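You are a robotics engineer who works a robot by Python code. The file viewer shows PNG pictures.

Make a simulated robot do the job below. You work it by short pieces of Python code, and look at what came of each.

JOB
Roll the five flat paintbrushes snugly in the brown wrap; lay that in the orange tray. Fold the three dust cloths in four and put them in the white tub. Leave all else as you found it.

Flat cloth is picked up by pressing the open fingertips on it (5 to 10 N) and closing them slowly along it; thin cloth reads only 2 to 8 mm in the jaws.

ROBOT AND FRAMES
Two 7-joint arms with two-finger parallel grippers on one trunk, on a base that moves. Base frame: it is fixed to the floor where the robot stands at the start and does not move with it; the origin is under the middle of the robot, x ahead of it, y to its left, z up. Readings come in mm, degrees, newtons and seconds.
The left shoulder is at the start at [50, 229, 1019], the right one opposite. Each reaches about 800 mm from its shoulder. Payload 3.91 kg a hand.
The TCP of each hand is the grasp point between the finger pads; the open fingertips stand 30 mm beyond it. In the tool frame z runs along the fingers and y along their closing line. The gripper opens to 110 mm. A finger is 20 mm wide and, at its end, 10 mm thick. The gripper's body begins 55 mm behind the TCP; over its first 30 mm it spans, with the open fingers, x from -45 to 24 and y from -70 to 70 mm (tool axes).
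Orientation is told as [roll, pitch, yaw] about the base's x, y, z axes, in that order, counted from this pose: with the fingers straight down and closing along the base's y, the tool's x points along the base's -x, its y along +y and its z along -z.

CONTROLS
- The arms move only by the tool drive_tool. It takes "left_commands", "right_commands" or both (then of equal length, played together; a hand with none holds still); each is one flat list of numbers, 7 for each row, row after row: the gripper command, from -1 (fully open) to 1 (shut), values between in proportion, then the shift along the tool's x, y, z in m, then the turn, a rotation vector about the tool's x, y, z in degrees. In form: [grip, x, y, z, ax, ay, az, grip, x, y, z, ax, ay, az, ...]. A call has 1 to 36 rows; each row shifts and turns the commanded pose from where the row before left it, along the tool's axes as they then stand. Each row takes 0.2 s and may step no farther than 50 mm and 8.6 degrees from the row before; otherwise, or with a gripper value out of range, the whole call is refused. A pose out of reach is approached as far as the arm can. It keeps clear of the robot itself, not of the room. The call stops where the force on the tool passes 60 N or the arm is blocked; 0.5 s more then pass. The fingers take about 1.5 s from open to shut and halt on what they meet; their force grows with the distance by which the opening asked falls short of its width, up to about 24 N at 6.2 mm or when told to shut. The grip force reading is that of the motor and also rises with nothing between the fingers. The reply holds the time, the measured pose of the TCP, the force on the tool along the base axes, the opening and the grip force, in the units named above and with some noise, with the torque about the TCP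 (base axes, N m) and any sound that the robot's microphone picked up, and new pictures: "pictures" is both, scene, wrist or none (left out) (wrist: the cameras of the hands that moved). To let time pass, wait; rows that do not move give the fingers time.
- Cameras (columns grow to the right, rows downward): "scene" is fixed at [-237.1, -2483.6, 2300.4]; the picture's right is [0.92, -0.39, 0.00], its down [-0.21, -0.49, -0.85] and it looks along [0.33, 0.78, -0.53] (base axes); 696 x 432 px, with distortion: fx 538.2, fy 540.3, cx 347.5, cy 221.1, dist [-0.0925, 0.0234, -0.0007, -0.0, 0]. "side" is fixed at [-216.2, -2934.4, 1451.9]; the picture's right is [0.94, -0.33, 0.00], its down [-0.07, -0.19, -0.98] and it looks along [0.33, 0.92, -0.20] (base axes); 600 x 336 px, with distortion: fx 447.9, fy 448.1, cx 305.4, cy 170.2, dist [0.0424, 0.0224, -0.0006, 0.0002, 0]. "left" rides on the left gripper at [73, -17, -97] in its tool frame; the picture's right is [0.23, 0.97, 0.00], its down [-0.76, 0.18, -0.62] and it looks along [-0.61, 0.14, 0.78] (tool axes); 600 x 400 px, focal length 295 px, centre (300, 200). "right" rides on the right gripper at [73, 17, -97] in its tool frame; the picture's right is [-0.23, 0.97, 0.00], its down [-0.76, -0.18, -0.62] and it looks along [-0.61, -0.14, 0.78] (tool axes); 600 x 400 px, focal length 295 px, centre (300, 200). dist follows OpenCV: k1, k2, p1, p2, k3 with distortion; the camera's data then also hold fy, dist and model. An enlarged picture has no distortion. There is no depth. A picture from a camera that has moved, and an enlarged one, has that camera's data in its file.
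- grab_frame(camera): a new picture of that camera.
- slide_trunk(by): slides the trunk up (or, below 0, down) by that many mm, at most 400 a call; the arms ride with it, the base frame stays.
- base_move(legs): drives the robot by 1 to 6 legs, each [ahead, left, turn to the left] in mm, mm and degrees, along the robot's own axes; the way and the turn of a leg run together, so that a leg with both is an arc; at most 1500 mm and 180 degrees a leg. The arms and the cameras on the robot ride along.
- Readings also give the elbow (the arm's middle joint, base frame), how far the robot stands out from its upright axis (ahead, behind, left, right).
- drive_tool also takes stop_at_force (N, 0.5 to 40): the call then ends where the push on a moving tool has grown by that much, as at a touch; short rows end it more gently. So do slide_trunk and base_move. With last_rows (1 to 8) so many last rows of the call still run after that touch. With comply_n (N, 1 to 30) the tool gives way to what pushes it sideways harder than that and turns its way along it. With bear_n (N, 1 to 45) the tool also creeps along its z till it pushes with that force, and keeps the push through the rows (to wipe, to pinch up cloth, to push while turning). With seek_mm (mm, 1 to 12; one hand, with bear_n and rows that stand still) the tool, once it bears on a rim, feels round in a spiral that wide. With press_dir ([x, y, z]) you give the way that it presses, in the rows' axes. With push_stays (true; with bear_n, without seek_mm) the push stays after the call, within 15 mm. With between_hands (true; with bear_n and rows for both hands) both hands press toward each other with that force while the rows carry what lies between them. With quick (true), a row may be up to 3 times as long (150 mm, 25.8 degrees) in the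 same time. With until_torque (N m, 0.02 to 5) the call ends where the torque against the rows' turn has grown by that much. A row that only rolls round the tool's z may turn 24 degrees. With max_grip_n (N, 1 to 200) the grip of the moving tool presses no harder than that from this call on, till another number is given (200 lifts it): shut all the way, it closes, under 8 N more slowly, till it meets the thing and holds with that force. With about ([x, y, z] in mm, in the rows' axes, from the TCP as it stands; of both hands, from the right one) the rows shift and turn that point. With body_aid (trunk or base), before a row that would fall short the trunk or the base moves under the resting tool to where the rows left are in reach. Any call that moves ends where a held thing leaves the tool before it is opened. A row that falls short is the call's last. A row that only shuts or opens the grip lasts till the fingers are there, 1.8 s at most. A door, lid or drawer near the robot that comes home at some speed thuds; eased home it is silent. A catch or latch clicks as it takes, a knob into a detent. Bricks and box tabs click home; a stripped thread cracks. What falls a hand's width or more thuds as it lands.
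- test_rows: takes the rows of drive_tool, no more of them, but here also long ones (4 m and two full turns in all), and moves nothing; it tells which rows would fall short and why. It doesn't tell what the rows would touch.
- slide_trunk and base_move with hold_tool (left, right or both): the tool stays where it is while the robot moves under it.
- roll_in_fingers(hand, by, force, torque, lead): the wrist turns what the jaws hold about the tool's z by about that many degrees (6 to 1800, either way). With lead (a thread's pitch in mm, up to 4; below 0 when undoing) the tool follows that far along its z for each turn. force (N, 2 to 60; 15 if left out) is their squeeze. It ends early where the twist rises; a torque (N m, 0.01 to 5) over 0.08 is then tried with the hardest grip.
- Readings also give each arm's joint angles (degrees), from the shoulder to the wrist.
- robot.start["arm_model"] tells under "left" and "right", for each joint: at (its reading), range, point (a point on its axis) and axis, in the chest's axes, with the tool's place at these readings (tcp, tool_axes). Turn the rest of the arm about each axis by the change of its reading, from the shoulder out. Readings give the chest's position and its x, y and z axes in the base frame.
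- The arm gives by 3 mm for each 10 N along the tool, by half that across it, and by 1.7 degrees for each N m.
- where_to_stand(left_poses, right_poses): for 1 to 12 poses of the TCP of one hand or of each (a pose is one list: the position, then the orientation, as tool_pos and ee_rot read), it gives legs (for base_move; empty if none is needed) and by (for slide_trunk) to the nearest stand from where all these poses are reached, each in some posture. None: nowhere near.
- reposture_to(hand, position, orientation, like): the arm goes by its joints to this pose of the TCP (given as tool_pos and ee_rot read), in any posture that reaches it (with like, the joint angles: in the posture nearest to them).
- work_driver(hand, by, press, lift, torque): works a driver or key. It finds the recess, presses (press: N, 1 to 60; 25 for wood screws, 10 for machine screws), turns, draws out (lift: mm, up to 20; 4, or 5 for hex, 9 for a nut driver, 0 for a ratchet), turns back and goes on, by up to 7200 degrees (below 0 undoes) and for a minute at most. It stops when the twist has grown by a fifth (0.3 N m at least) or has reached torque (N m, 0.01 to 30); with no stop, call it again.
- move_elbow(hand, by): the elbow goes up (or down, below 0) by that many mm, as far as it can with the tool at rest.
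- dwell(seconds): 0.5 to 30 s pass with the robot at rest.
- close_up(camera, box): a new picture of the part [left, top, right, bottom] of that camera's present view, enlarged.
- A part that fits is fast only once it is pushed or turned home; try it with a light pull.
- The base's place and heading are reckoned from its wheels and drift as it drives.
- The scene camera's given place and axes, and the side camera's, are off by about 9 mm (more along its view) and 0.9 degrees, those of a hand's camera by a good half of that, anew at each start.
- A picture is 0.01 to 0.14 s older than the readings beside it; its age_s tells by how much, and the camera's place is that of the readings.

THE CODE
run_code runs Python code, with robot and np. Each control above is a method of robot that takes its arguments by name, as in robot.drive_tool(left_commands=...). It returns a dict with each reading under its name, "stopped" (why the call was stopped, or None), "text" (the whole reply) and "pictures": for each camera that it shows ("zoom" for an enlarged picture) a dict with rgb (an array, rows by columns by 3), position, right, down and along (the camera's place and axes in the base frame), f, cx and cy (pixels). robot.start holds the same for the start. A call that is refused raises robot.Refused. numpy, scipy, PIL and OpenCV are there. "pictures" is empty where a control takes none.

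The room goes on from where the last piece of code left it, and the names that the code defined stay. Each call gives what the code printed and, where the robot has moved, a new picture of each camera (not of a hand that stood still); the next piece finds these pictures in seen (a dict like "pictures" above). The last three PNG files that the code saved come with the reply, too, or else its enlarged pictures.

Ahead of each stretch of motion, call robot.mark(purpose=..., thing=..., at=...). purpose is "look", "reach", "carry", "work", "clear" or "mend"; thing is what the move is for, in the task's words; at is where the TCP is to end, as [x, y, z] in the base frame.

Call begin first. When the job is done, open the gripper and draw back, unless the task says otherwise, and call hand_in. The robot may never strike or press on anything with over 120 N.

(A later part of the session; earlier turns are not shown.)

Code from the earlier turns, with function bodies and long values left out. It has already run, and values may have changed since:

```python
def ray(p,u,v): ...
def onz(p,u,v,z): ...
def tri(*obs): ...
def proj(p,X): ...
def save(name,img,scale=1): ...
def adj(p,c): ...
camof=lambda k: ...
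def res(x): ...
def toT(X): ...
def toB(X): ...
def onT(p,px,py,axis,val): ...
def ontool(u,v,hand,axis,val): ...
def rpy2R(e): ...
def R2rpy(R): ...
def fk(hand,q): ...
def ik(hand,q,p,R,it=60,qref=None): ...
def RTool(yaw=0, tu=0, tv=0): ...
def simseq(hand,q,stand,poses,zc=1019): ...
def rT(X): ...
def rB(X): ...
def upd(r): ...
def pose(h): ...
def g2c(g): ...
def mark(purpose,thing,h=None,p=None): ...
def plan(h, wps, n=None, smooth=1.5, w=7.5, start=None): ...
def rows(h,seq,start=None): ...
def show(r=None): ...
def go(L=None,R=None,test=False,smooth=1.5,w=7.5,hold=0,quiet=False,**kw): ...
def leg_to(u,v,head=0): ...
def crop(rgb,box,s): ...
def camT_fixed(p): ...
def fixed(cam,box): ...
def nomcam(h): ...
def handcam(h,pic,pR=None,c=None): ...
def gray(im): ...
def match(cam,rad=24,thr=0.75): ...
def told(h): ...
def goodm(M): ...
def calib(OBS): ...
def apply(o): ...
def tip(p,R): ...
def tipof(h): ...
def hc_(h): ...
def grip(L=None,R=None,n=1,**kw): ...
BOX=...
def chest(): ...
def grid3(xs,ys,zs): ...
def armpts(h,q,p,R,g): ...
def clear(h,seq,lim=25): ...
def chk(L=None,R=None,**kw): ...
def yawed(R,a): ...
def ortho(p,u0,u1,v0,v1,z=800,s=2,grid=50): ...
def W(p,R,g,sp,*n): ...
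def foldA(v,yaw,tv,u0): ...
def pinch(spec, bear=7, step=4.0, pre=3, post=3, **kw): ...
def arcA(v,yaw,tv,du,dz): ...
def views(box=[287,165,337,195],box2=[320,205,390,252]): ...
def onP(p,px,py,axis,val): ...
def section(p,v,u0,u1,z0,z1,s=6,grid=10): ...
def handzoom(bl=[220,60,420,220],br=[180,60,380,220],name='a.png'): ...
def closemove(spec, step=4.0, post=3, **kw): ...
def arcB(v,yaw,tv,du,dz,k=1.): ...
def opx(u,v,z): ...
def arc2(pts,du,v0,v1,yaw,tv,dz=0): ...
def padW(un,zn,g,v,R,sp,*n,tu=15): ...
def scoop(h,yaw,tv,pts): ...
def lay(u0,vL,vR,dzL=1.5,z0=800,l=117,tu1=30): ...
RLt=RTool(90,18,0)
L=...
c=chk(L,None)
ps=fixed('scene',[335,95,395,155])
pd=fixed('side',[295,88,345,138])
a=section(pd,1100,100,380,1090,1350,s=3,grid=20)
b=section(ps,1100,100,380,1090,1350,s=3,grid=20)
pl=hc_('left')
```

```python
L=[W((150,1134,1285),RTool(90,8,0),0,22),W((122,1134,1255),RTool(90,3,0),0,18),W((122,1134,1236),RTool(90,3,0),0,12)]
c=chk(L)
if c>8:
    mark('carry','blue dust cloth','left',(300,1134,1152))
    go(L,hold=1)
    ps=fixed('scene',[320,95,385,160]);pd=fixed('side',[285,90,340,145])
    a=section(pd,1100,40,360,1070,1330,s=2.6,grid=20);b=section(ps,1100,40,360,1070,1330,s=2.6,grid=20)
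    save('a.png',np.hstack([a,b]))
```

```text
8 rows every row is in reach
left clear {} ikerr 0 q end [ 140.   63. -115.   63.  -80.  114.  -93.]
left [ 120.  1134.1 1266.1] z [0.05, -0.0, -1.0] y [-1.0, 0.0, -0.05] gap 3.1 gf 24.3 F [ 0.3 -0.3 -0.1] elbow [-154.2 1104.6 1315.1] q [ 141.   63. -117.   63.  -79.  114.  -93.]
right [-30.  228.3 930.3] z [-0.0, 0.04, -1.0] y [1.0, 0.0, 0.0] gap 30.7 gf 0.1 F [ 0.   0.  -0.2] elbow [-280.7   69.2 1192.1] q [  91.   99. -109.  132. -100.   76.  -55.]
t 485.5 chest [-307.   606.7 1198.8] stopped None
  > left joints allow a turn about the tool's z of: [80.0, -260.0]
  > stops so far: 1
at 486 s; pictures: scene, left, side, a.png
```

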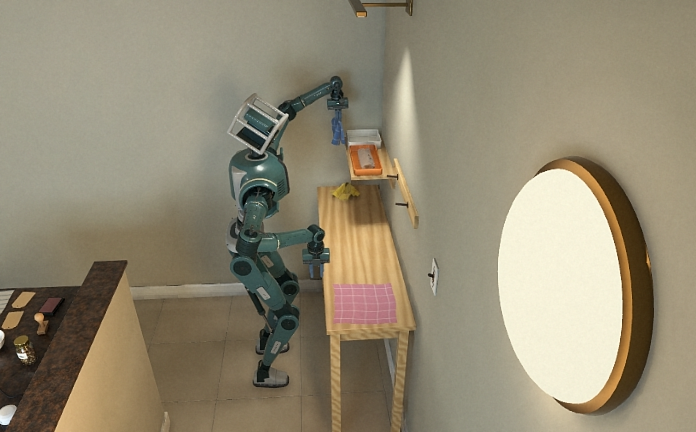

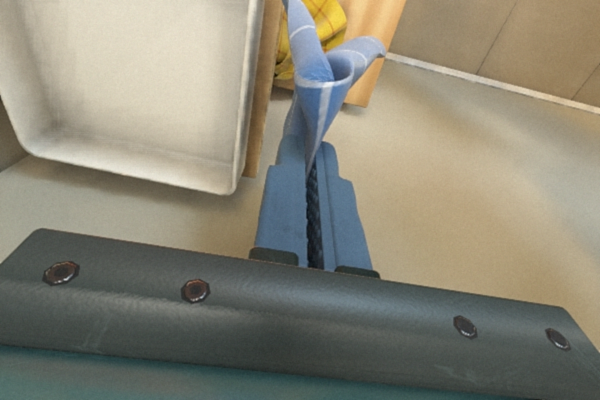

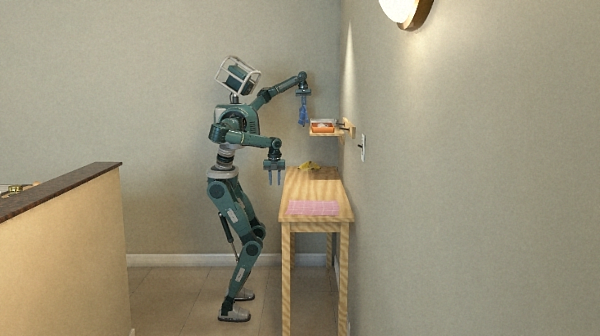

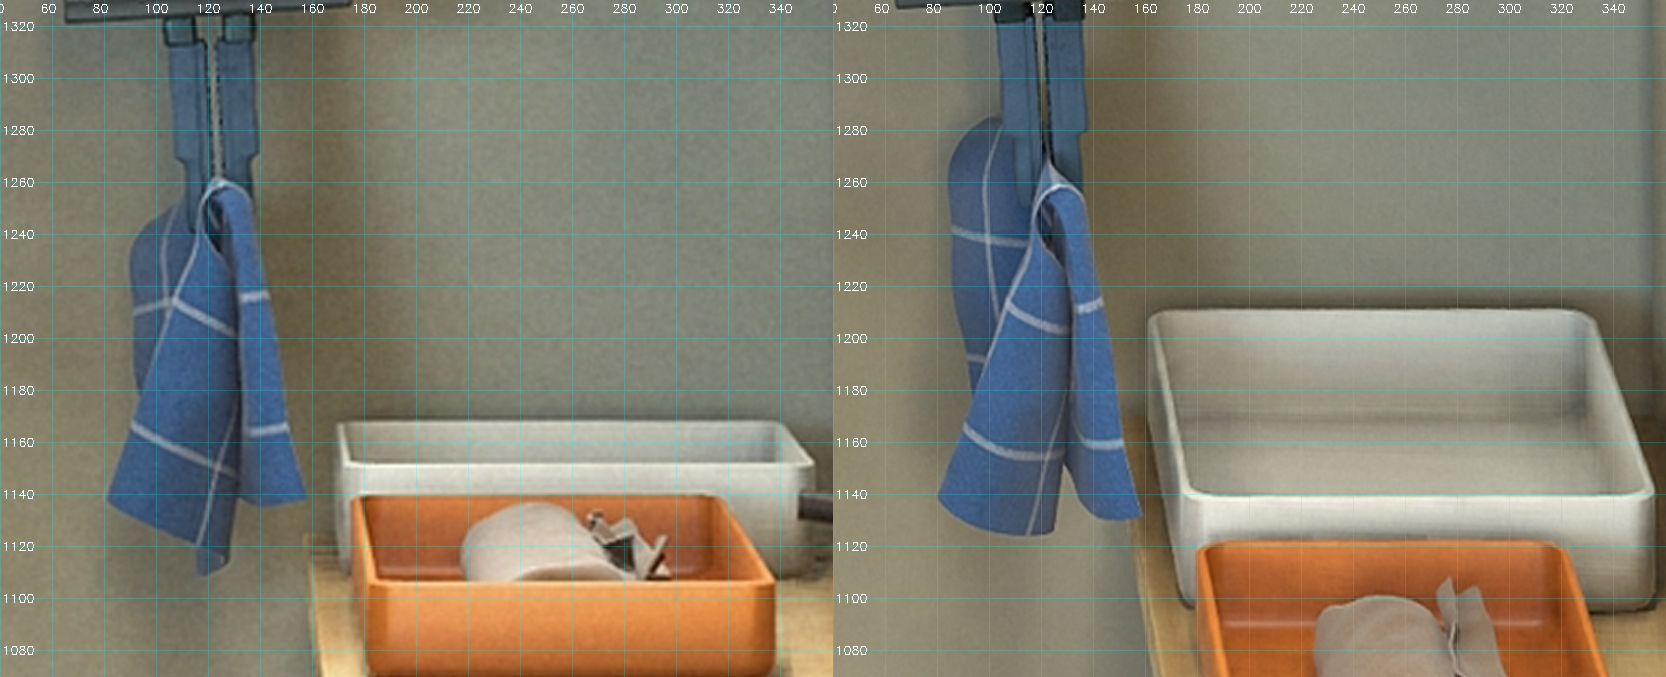

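```python
L=[W((u,v,z),RTool(90,t,0),0,sp) for u,v,z,t,sp in [(150,1140,1218,4,16),(190,1142,1198,6,16),(235,1142,1186,9,16),(280,1142,1178,14,14),(312,1142,1168,19,10)]]
c=chk(L)
if c>8:
    go(L,hold=2,stop_at_force=None) if False else go(L,hold=2)
    ps=fixed('scene',[335,95,395,155]);pd=fixed('side',[295,92,345,138])
    a=section(pd,1100,120,390,1080,1280,s=3,grid=20);b=section(ps,1100,120,390,1080,1280,s=3,grid=20)
    save('a.png',np.hstack([a,b]))
    pl=hc_('left');save('b.png',pl['rgb'],2)
```

```text
16 rows left hand would fall short: row 16 (row 16: the arm is stretched; short by 4.0 mm and 0.0 degrees; the last pose is in reach with the trunk moved by 50.0 mm; with body_aid the robot looks for a place from which the rows are in reach)
left clear {} ikerr 1 q end [ 110.   33. -104.    8.  -77.   89. -117.]
left [ 297.8 1141.3 1196.4] z [0.32, -0.0, -0.95] y [-0.95, -0.0, -0.32] gap 3.1 gf 23.4 F [ 0.  -0.6  0.1] elbow [ -11.4 1001.  1290.1] q [ 112.   35. -112.   11.  -70.   89. -115.]
right [-30.  228.4 930.3] z [-0.0, 0.04, -1.0] y [1.0, 0.0, 0.0] gap 30.7 gf 0.1 F [ 0.   0.2 -0.2] elbow [-280.7   69.2 1192.1] q [  91.   99. -109.  132. -100.   76.  -55.]
t 490.5 chest [-307.1  606.7 1198.9] stopped None
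  > left hand out of reach, approached as far as the arm can: row 16 (row 16: the arm is stretched; short by 4.0 mm and 0.0 degrees)
  > left joints allow a turn about the tool's z of: [60.0, -290.0]
  > stops so far: 1
at 491 s; pictures: scene, left, side, a.png, b.png
```

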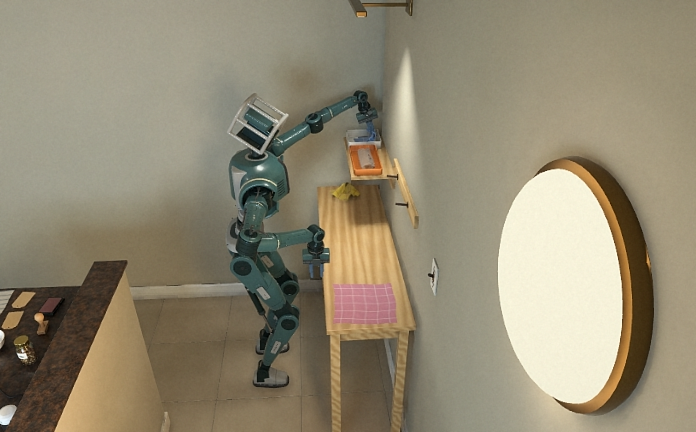

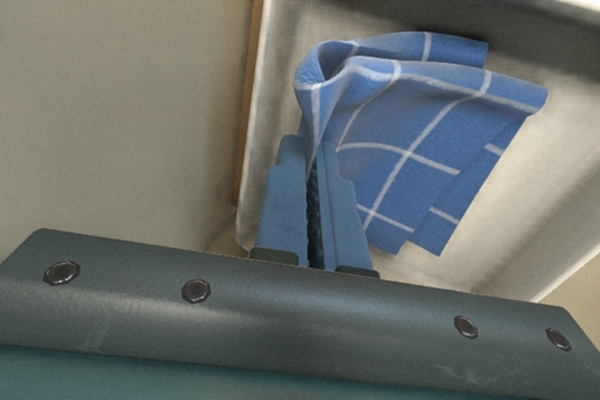

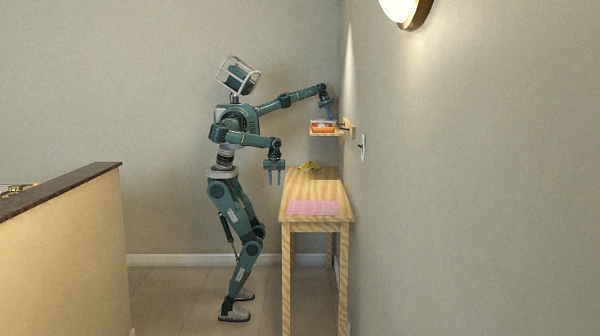

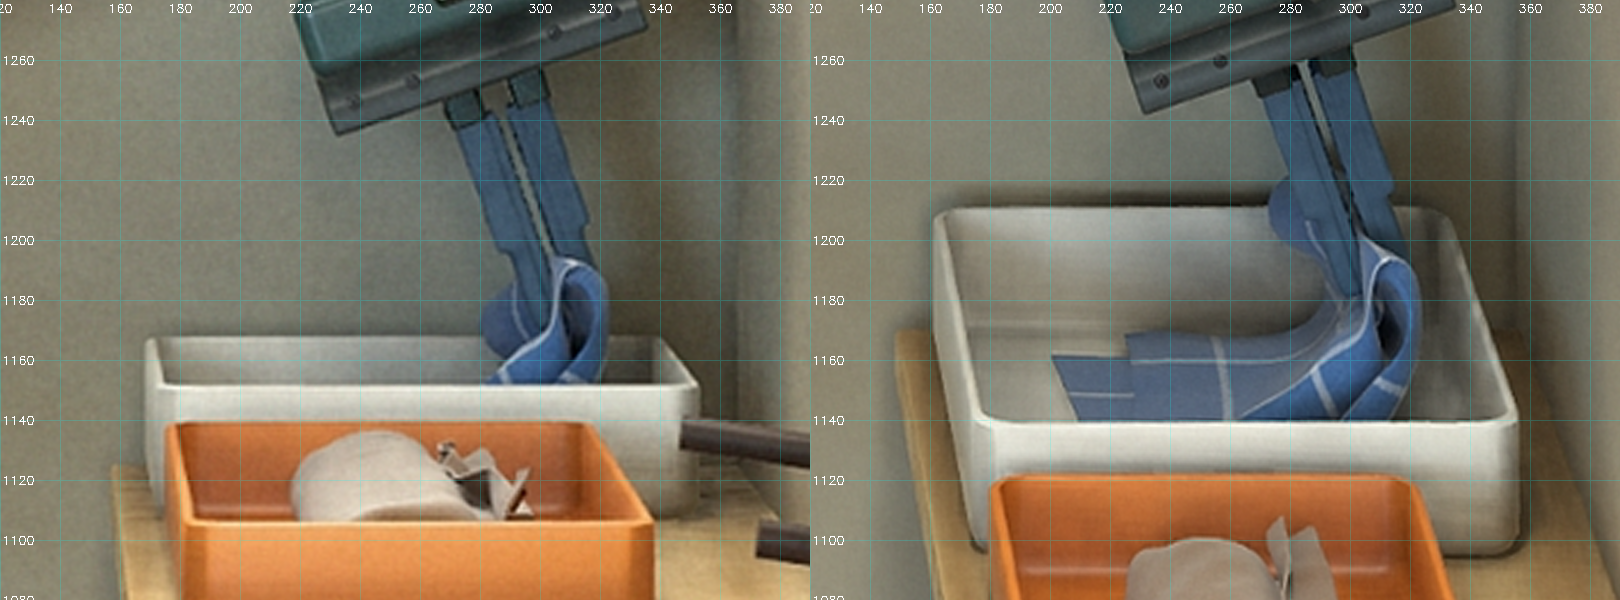

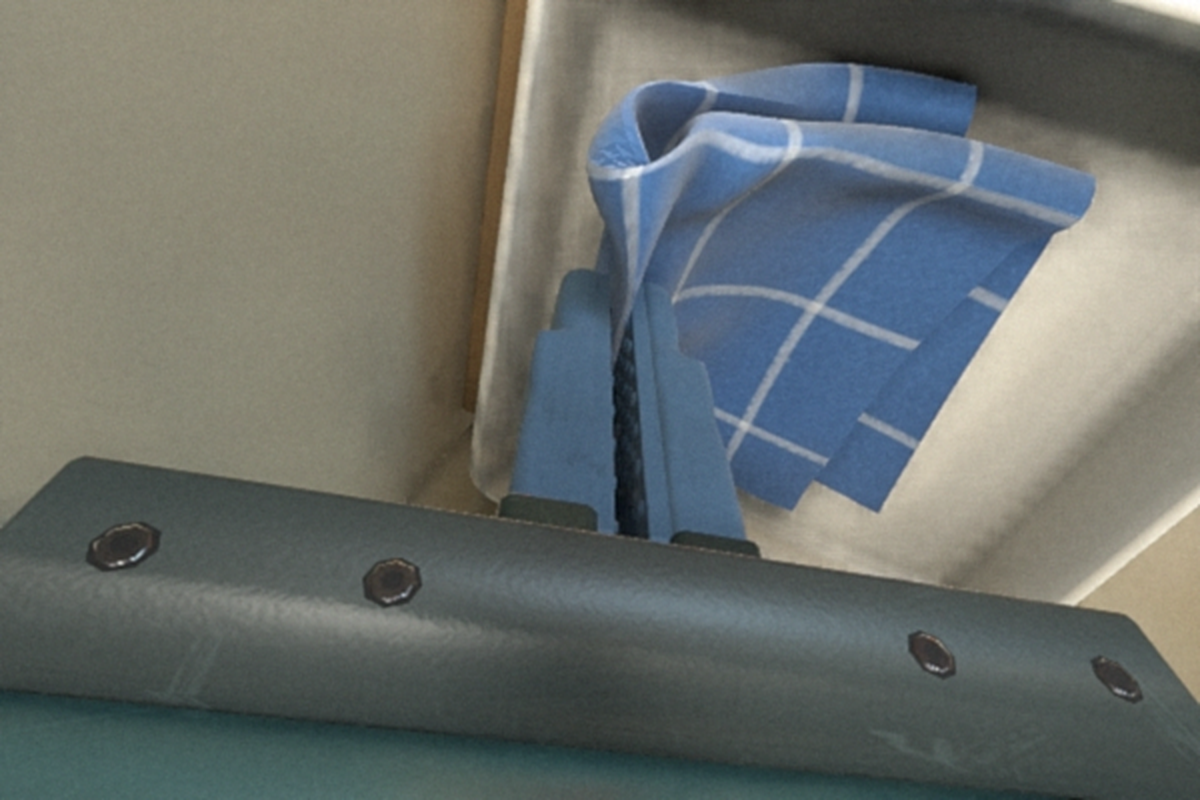

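```python
L=[W((u,v,z),RTool(90,t,0),0,sp) for u,v,z,t,sp in [(311,1143,1150,19,9),(309,1144,1128,18,8)]]
c=chk(L)
if c>8:
    go(L,hold=1,stop_at_force=6)
    ps=fixed('scene',[335,95,395,155]);pd=fixed('side',[295,92,345,138])
    a=section(pd,1100,120,390,1080,1280,s=3,grid=20);b=section(ps,1100,120,390,1080,1280,s=3,grid=20)
    save('a.png',np.hstack([a,b]))
    pl=hc_('left');save('b.png',pl['rgb'],2)
    save('c.png',ortho(pl,150,360,1040,1250,z=1118,s=4,grid=20))
```

```text
7 rows every row is in reach
left clear {('fing', 'shelf'): (15, 6)} ikerr 0 q end [ 110.   42. -112.   24.  -70.   83. -110.]
left [ 299.8 1144.1 1157.4] z [0.31, 0.0, -0.95] y [-0.95, -0.0, -0.31] gap 3.1 gf 24.3 F [ 0.4 -0.2  1.2] elbow [ -29.7 1030.5 1276.9] q [ 110.   42. -112.   24.  -70.   84. -109.]
right [-30.2 228.3 930.3] z [-0.0, 0.04, -1.0] y [1.0, 0.0, 0.0] gap 30.7 gf 0.1 F [0.3 0.2 0.1] elbow [-280.7   69.2 1192.1] q [  91.   99. -109.  132. -100.   76.  -55.]
t 492.8 chest [-307.2  606.6 1198.9] stopped None
  > left joints allow a turn about the tool's z of: [60.0, -280.0]
  > stops so far: 1
at 493 s; pictures: scene, left, side, a.png, b.png, c.png
```

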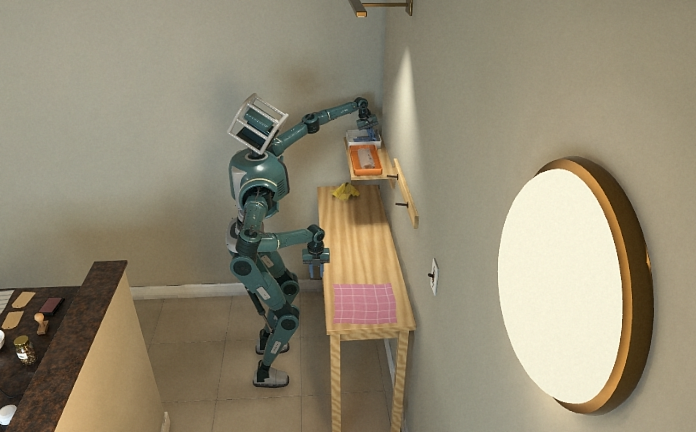

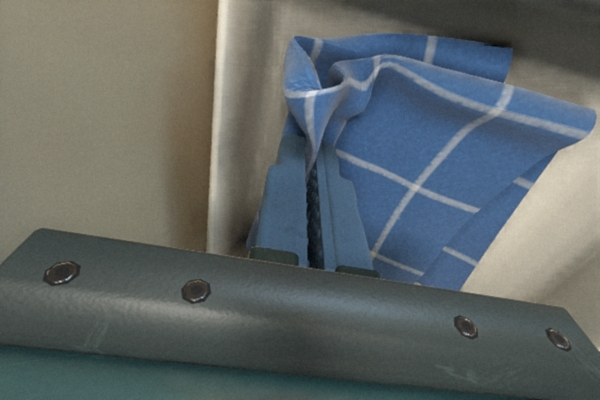

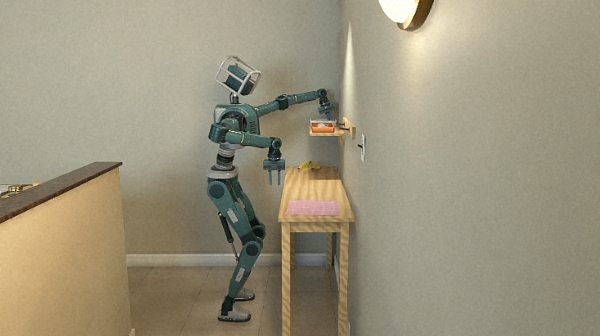

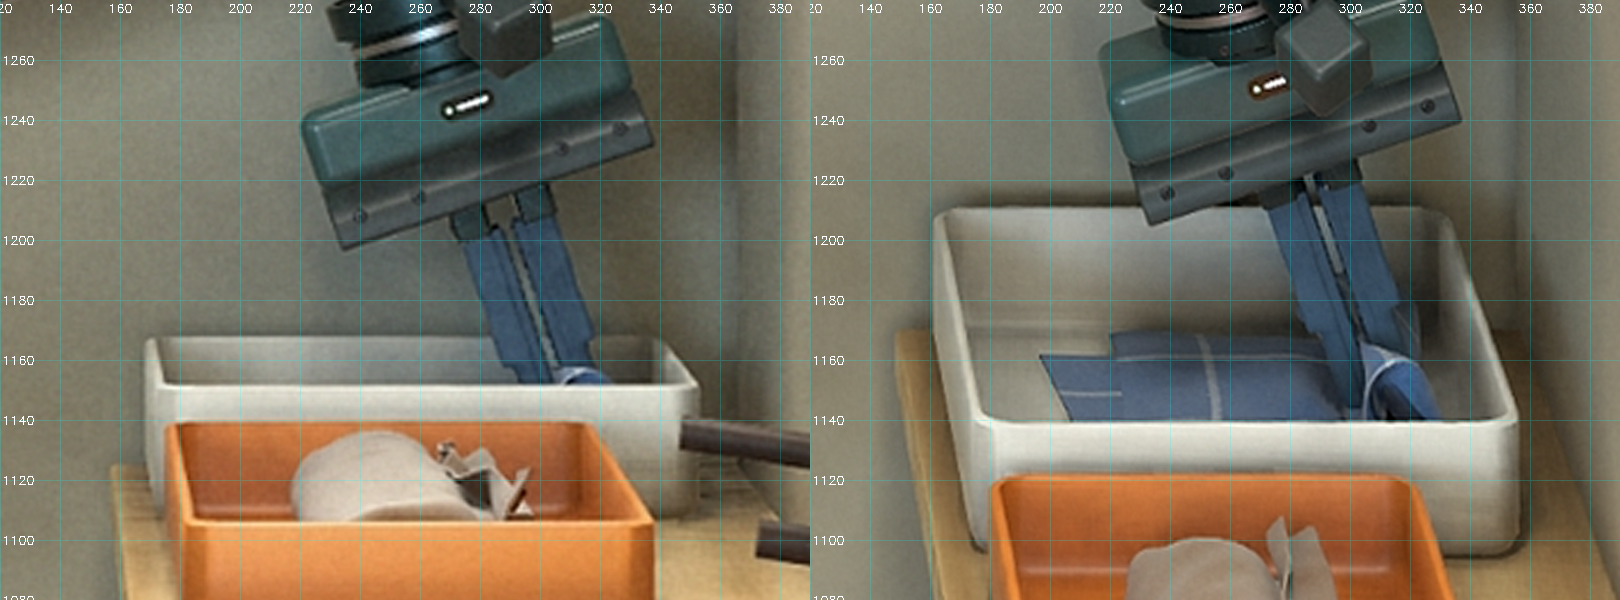

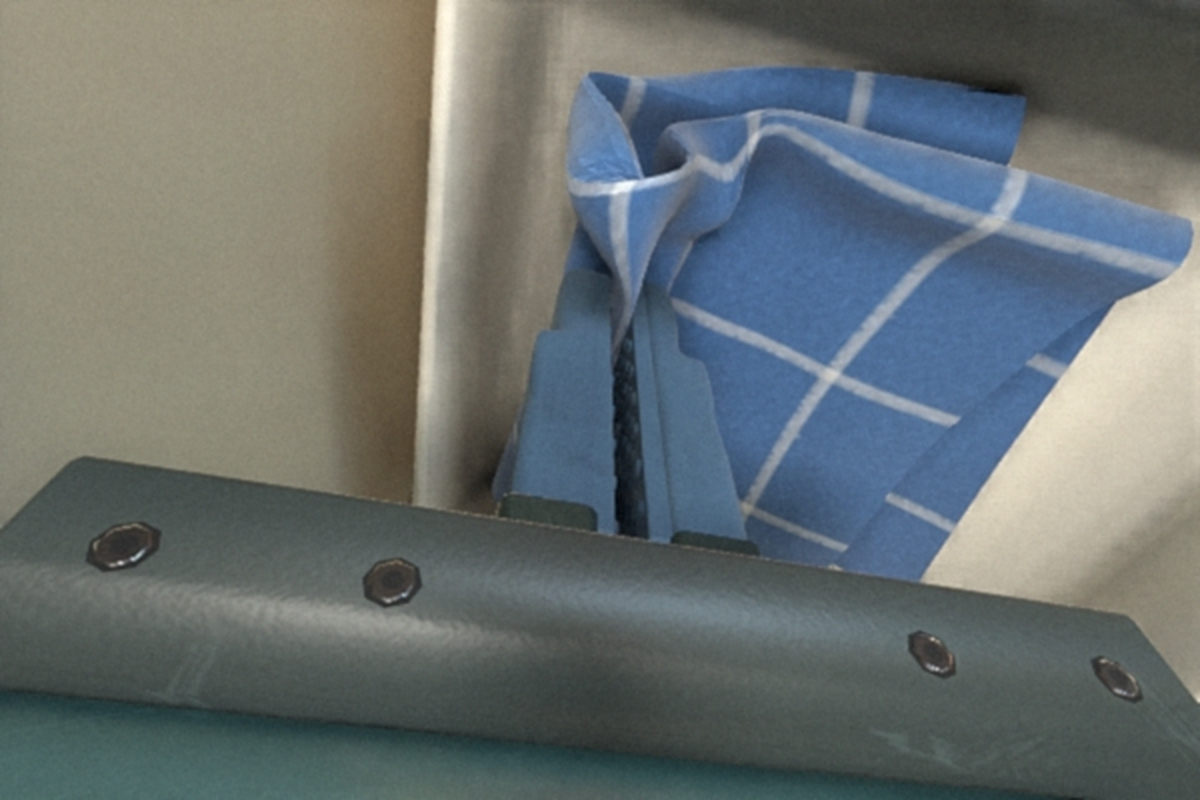

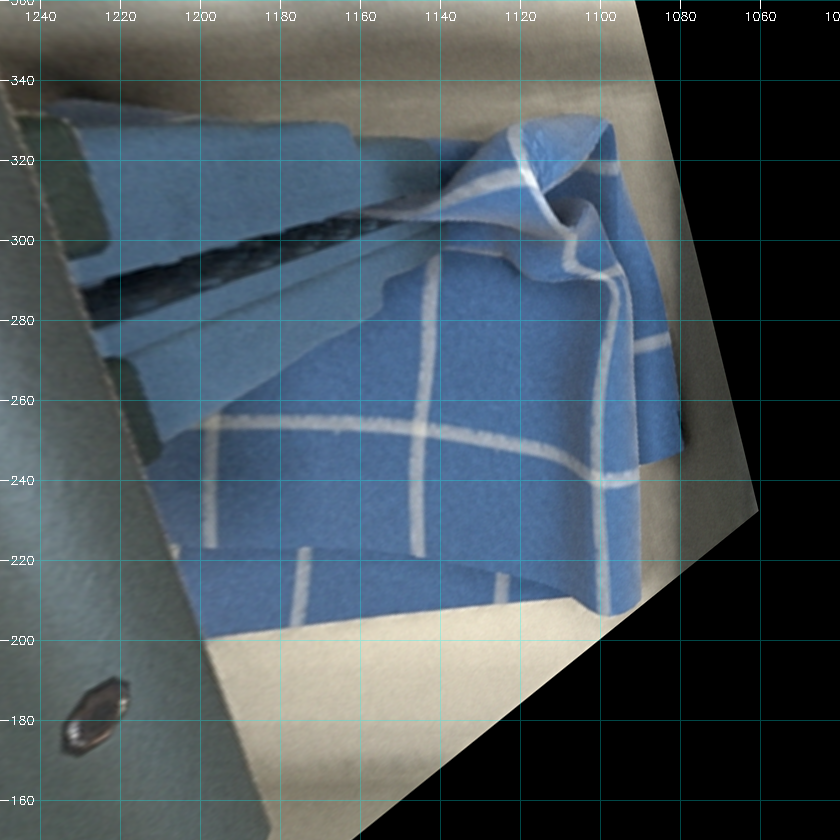

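```python
L=[W((u,v,z),RTool(90,t,0),0,sp) for u,v,z,t,sp in [(310,1143,1165,26,16),(314,1142,1210,35,18),(320,1142,1256,42,14)]]
c=chk(L)
L2=[W((u,v,z),RTool(90,t,0),0,sp) for u,v,z,t,sp in [(320,1142,1256,42,25),(305,1142,1225,44,16),(270,1142,1190,46,16),(235,1142,1160,48,14),(212,1142,1140,48,10)]]
chk(L2)
if c>8:
    mark('mend','blue dust cloth','left',(302,1142,1278))
    go(L,hold=2)
    ps=fixed('scene',[335,95,395,155]);pd=fixed('side',[295,88,345,138])
    a=section(pd,1100,120,390,1080,1320,s=3,grid=20);b=section(ps,1100,120,390,1080,1320,s=3,grid=20)
    save('a.png',np.hstack([a,b]))
    pl=hc_('left');save('b.png',pl['rgb'],2)
```

```text
10 rows every row is in reach
left clear {('fing', 'shelf'): (20, 0)} ikerr 0 q end [ 125.   55. -109.   47.  -75.   70. -100.]
19 rows every row is in reach
left clear {('fing', 'shelf'): (22, 18), ('fing', 'tubF'): (1, 18)} ikerr 0 q end [ 129.   90. -113.   94.  -92.   58.  -85.]
left [ 300.8 1142.1 1277.7] z [0.67, 0.0, -0.75] y [-0.75, 0.0, -0.67] gap 3.1 gf 24.0 F [ 0.1 -0.3 -0.1] elbow [ -95.7 1078.  1305.1] q [ 124.   54. -107.   47.  -77.   71. -100.]
right [-29.8 228.3 930.2] z [-0.0, 0.04, -1.0] y [1.0, 0.0, 0.0] gap 30.7 gf 0.1 F [0.4 0.1 0.1] elbow [-280.7   69.2 1192.1] q [  91.   99. -109.  132. -100.   76.  -55.]
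t 495.2 chest [-306.9  606.6 1198.9] stopped None
  > left joints allow a turn about the tool's z of: [70.0, -270.0]
  > stops so far: 1
at 496 s; pictures: scene, left, side, a.png, b.png
```

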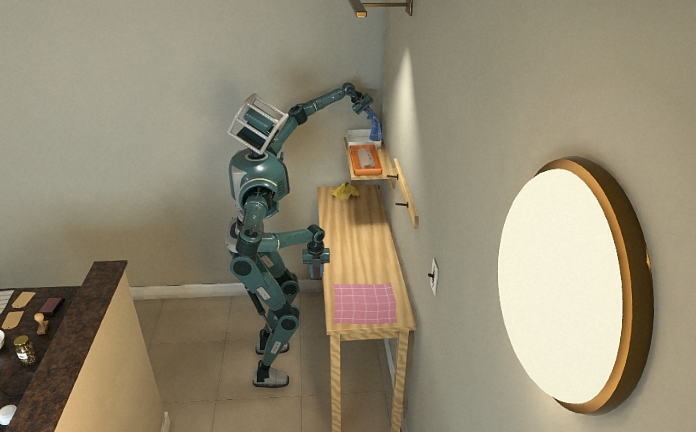

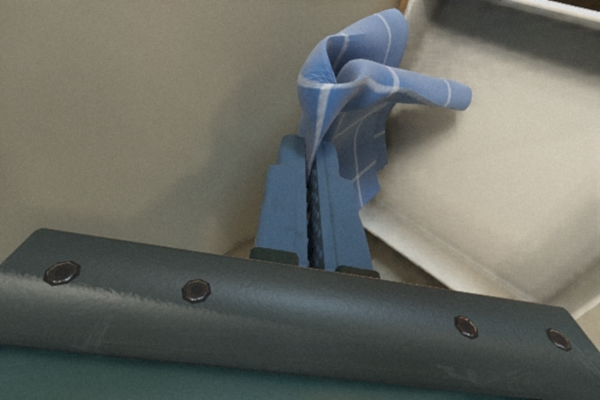

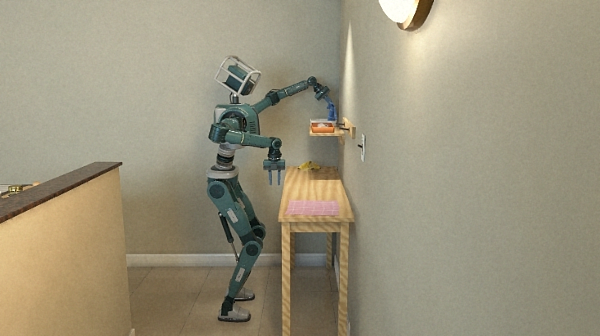

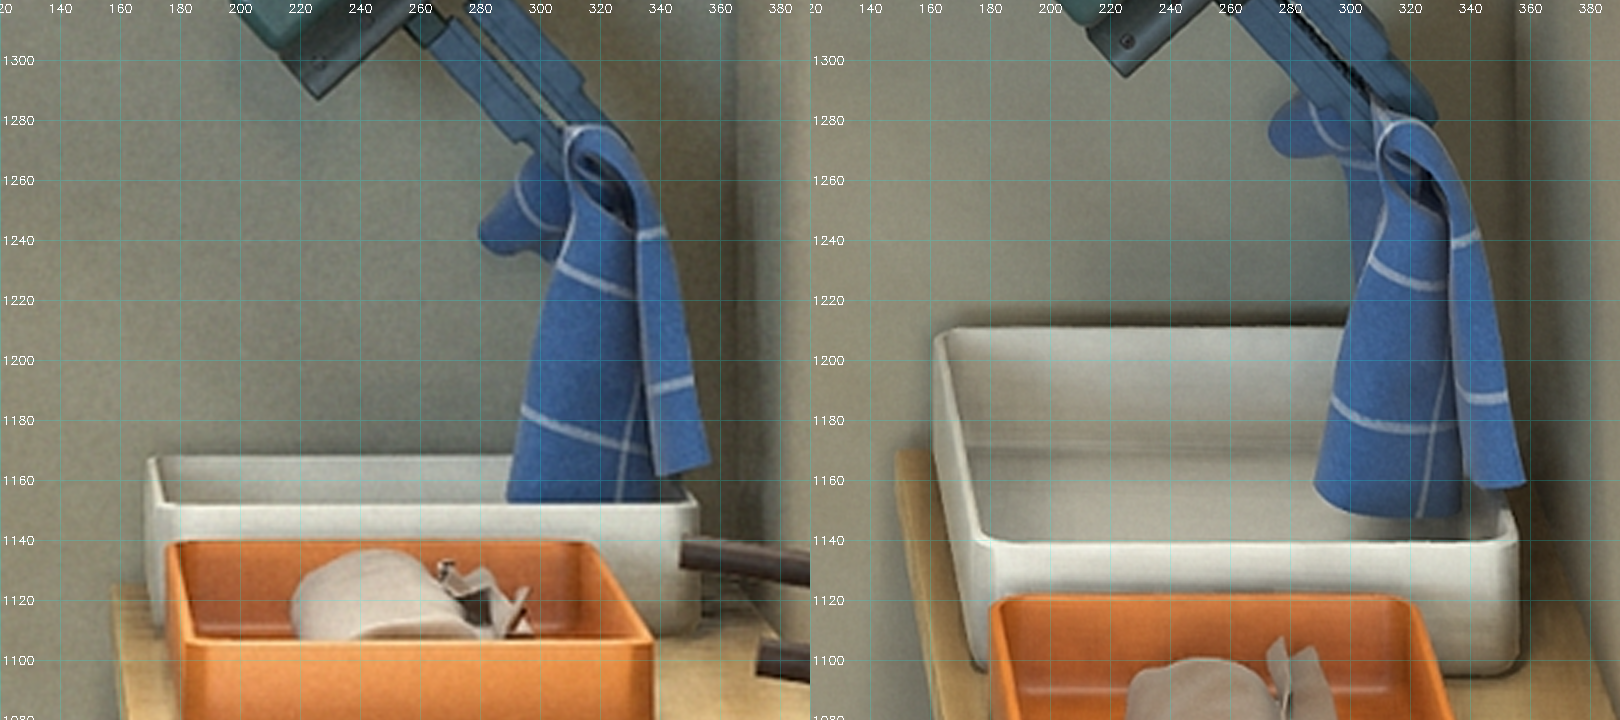

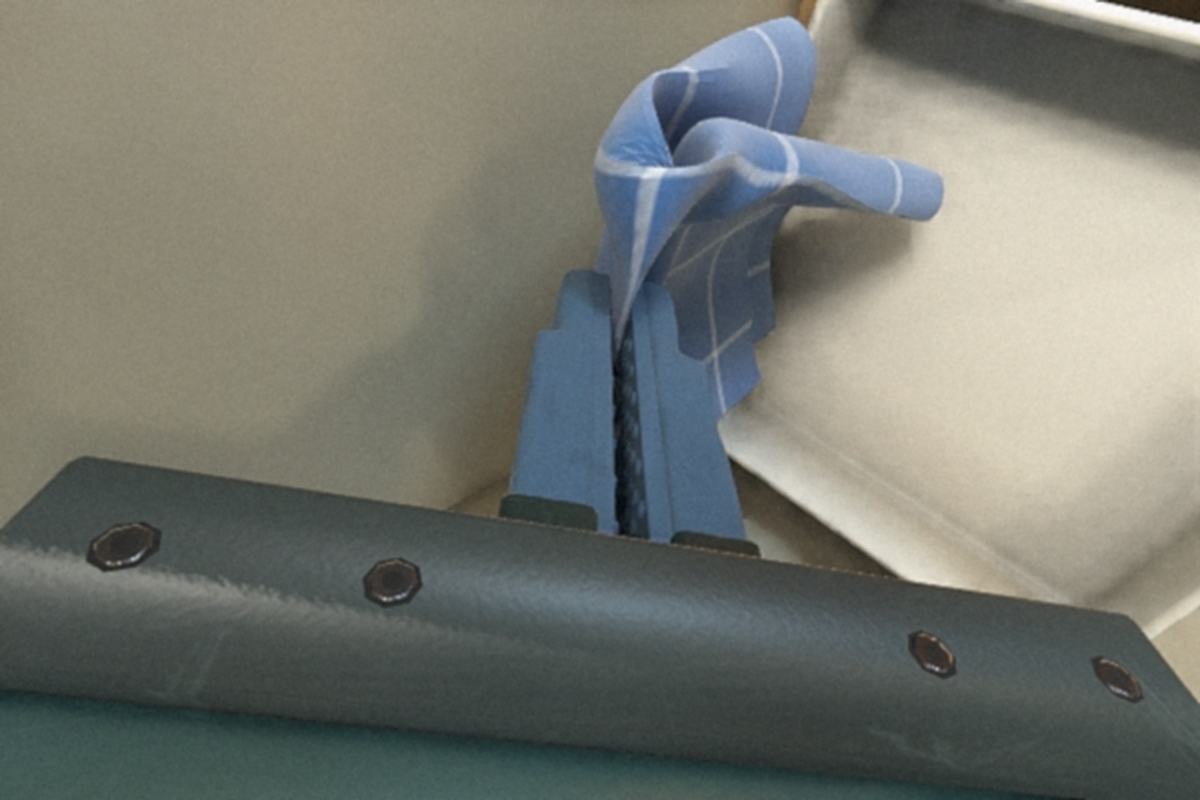

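```python
L=[W((300,1146,1290),RTool(75,30,8),0,20),W((265,1165,1298),RTool(40,14,22),0,20),W((243,1188,1292),RTool(0,0,33),0,14)]
c=chk(L)
L2=L+[W((243,v,z),RTool(0,0,t),0,sp) for v,z,t,sp in [(1205,1240,33,20),(1185,1205,34,16),(1150,1170,35,16),(1120,1145,35,14),(1105,1133,35,10)]]
chk(L2)
print(BOX)
if c>8:
    mark('mend','blue dust cloth','left',(243,1172,1317))
    go(L,hold=2)
    fixed('scene',[335,85,395,155])
    pl=hc_('left');save('b.png',pl['rgb'],2)
    ps=fixed('scene',[335,95,395,155]);pd=fixed('side',[295,88,345,138])
    a=section(pd,1188,120,390,1080,1340,s=3,grid=20);b=section(ps,1188,120,390,1080,1340,s=3,grid=20)
    save('a.png',np.hstack([a,b]))
```

```text
17 rows left hand would fall short: row 11, 13, 14, 15, 16 (row 11: joint 3 at its end (1 is at the shoulder); short by 5.0 mm and 7.0 degrees; the last pose is in reach with the trunk moved by 50.0 mm; with body_aid the robot looks for a place from which the rows are in reach)
left clear {} ikerr 13 q end [ 129.   32. -134.   28.  -90.   98. -172.]
30 rows left hand would fall short: row 11, 12, 13, 14, 15, 16 (row 11: the arm is stretched; short by 4.0 mm and 7.0 degrees; another posture of the arm reaches the last pose; with body_aid the robot looks for a place from which the rows are in reach)
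left clear {('fing', 'shelf'): (17, 29), ('fing', 'tubR'): (3, 29)} ikerr 13 q end [ 127.   40. -138.   65.  -90.   91. -167.]
{'shelf': ((159, 734, 1093), (380, 1243, 1110)), 'brk': ((361, 740, 1032), (380, 1240, 1094)), 'wall': ((379, -500, 0), (500, 1500, 2500)), 'side': ((-1500, 1250, 0), (500, 1400, 2500)), 'table': ((0, 0, 775), (365, 1243, 799)), 'rail': ((362, 185, 1150), (380, 725, 1222)), 'peg1': ((308, 580, 1180), (380, 594, 1194)), 'peg2': ((308, 317, 1180), (380, 331, 1194)), 'trayF': ((174, 750, 1110), (179, 1046, 1145)), 'trayB': ((309, 750, 1110), (314, 1046, 1145)), 'trayR': ((174, 749, 1110), (314, 754, 1145)), 'trayL': ((174, 1041, 1110), (314, 1046, 1145)), 'tubF': ((171, 1066, 1110), (176, 1235, 1157)), 'tubB': ((347, 1066, 1110), (352, 1235, 1157)), 'tubR': ((171, 1066, 1110), (352, 1071, 1157)), 'tubL': ((171, 1230, 1110), (352, 1235, 1157))}
left [ 255.3 1153.2 1322.6] z [0.21, 0.38, -0.9] y [-0.66, 0.73, 0.15] gap 3.1 gf 24.2 F [ 0.3 -0.4 -0.2] elbow [ -21.1  966.  1348.9] q [ 125.   27. -129.    9.  -79.   96. -167.]
right [-30.1 228.3 930.3] z [-0.0, 0.04, -1.0] y [1.0, 0.0, 0.0] gap 30.7 gf 0.1 F [ 0.3 -0.3  0.4] elbow [-280.8   68.9 1190.8] q [  91.   99. -109.  132. -100.   76.  -55.]
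t 498.6 chest [-306.9  606.7 1198.1] stopped None
  > left hand out of reach, approached as far as the arm can: row 11 (row 11: joint 3 at its end (1 is at the shoulder); short by 5.0 mm and 7.0 degrees)
  > left joints allow a turn about the tool's z of: [0.0, -340.0]
  > stops so far: 1
at 499 s; pictures: scene, left, side, b.png, a.png
```

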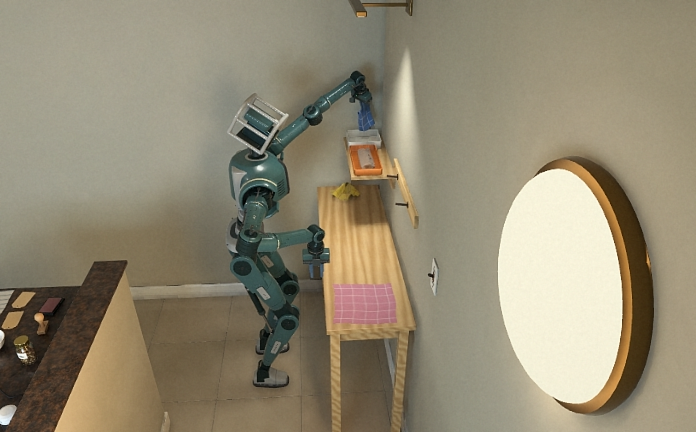

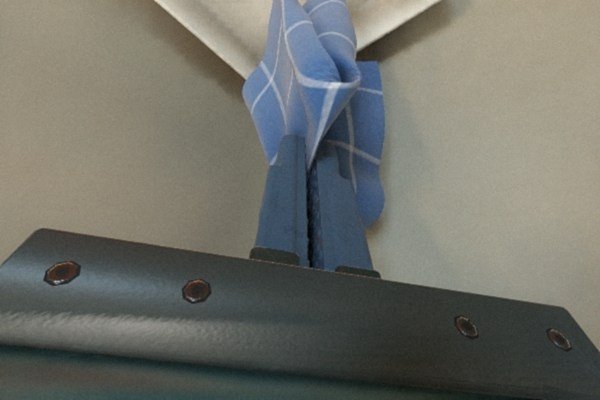

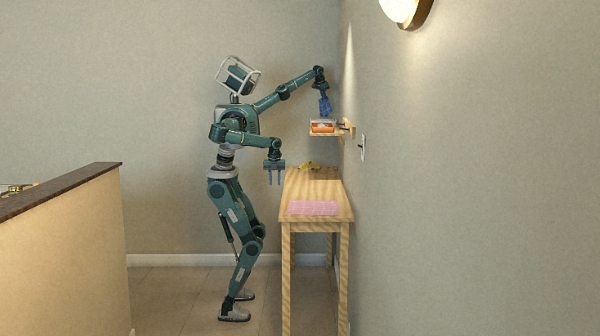

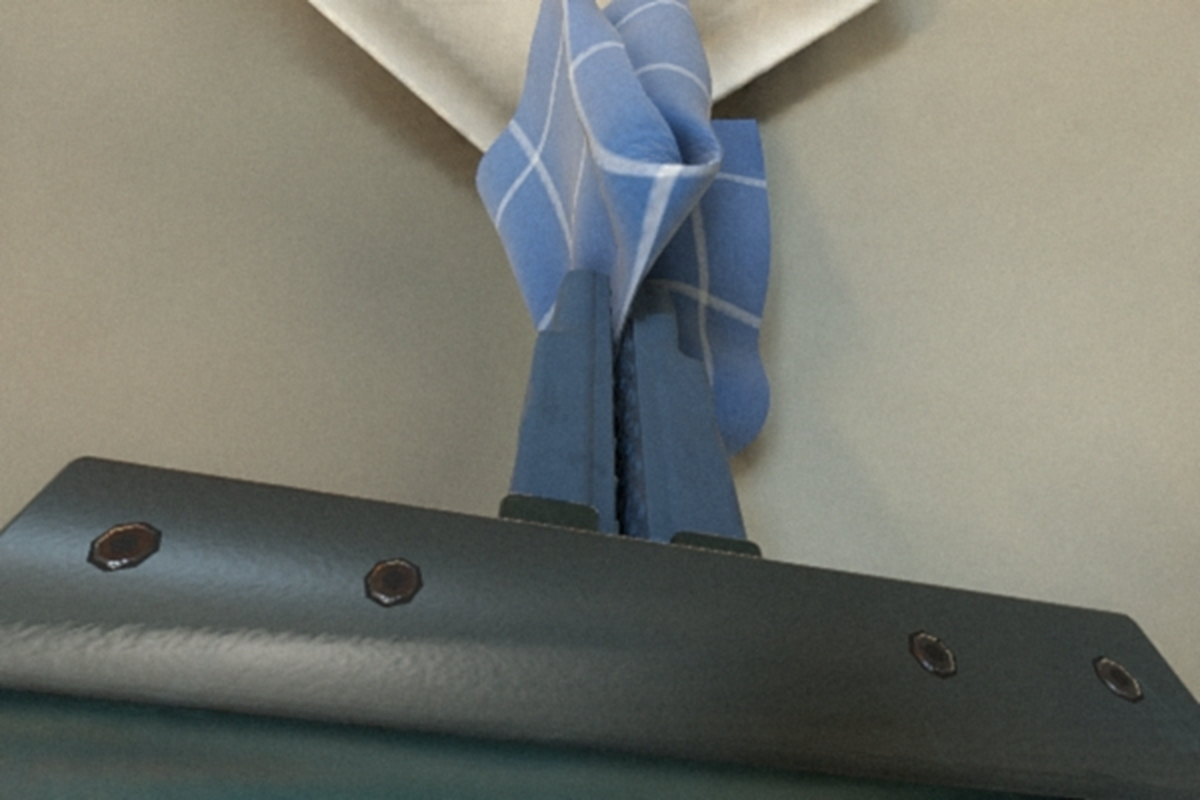

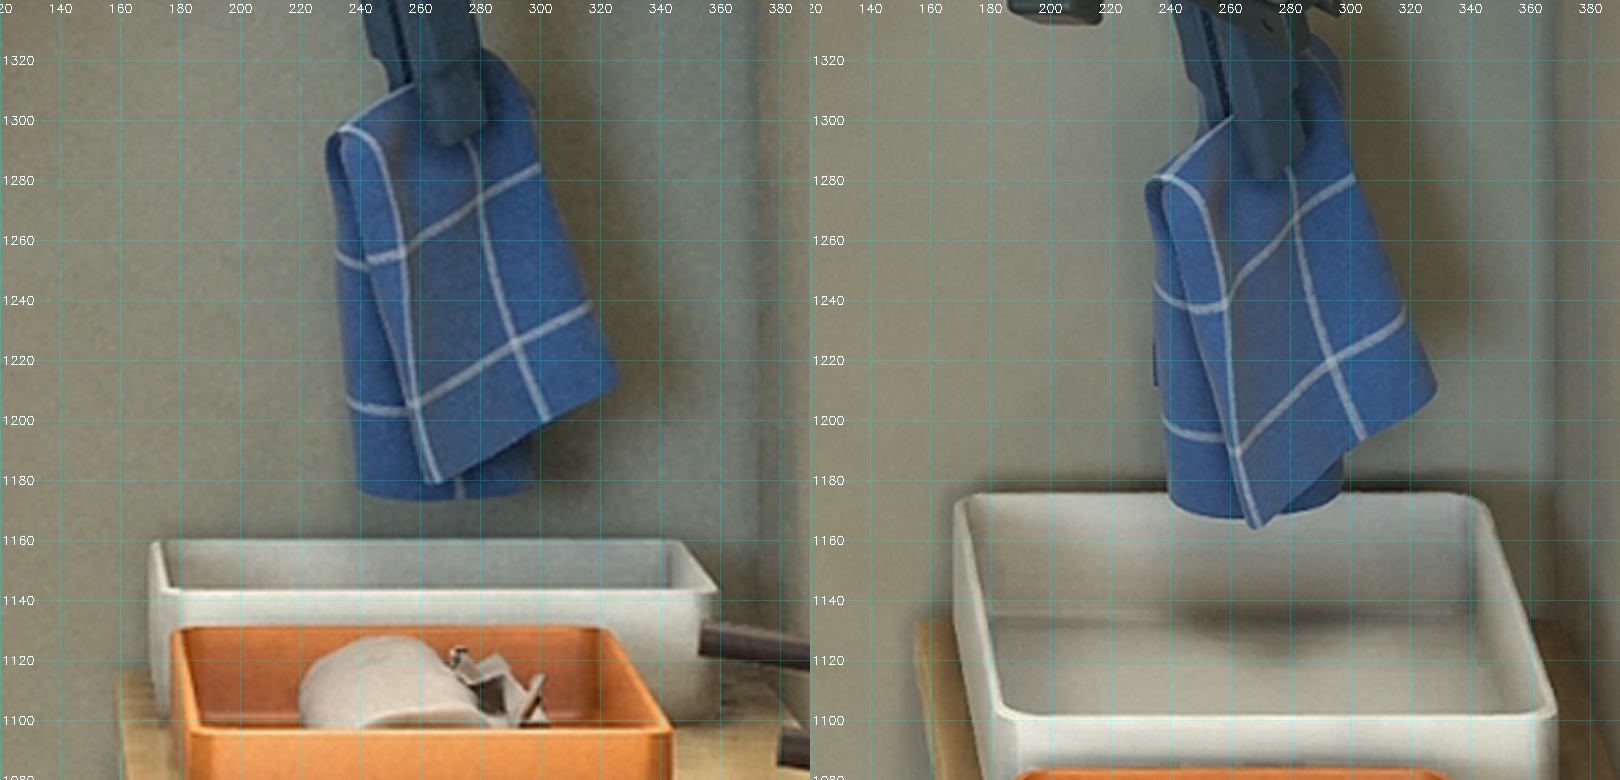

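```python
def chk2(L=None,R=None,**kw):
    # clearance, and False where a row falls short
    Wd={h:x for h,x in(('left',L),('right',R)) if x is not None}
    n=max(len(plan(h,x,smooth=kw.get('smooth',1.5))) for h,x in Wd.items())
    a={h+'_commands':rows(h,plan(h,x,n,smooth=kw.get('smooth',1.5))) for h,x in Wd.items()}
    ok='every row is in reach' in robot.test_rows(**a)['text']
    c=chk(L,R,**kw)
    return c if ok else -99
L=[W((285,1150,1292),RTool(65,24,12),0,20),W((320,1137,1288),RTool(90,37,2),0,18),W((346,1130,1284),RTool(103,43,0),0,10)]
c=chk2(L)
if c>8:
    mark('mend','blue dust cloth','left',(326,1130,1306))
    go(L,hold=2)
    pl=hc_('left');save('b.png',pl['rgb'],2)
    ps=fixed('scene',[335,95,395,155]);pd=fixed('side',[295,88,345,138])
    a=section(pd,1100,120,400,1080,1340,s=3,grid=20);b=section(ps,1100,120,400,1080,1340,s=3,grid=20)
    save('a.png',np.hstack([a,b]))
```

```text
13 rows every row is in reach
left clear {('fing', 'wall'): (24, 12)} ikerr 17 q end [ 118.   29. -112.    2.  -60.   79. -108.]
left [ 325.4 1129.9 1306.4] z [0.68, 0.0, -0.73] y [-0.71, -0.22, -0.67] gap 3.1 gf 23.7 F [ 0.1 -0.2  0. ] elbow [ -66.  1043.6 1326. ] q [ 125.   45. -111.   33.  -70.   71.  -92.]
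right [-29.9 228.2 930.2] z [-0.0, 0.04, -1.0] y [1.0, 0.0, 0.0] gap 30.7 gf 0.0 F [ 0.3 -0.4  0.2] elbow [-280.8   68.9 1190.8] q [  91.   99. -109.  132. -100.   76.  -55.]
t 503.1 chest [-306.8  606.6 1198.3] stopped None
  > left joints allow a turn about the tool's z of: [80.0, -270.0]
  > stops so far: 1
at 504 s; pictures: scene, left, side, b.png, a.png
```

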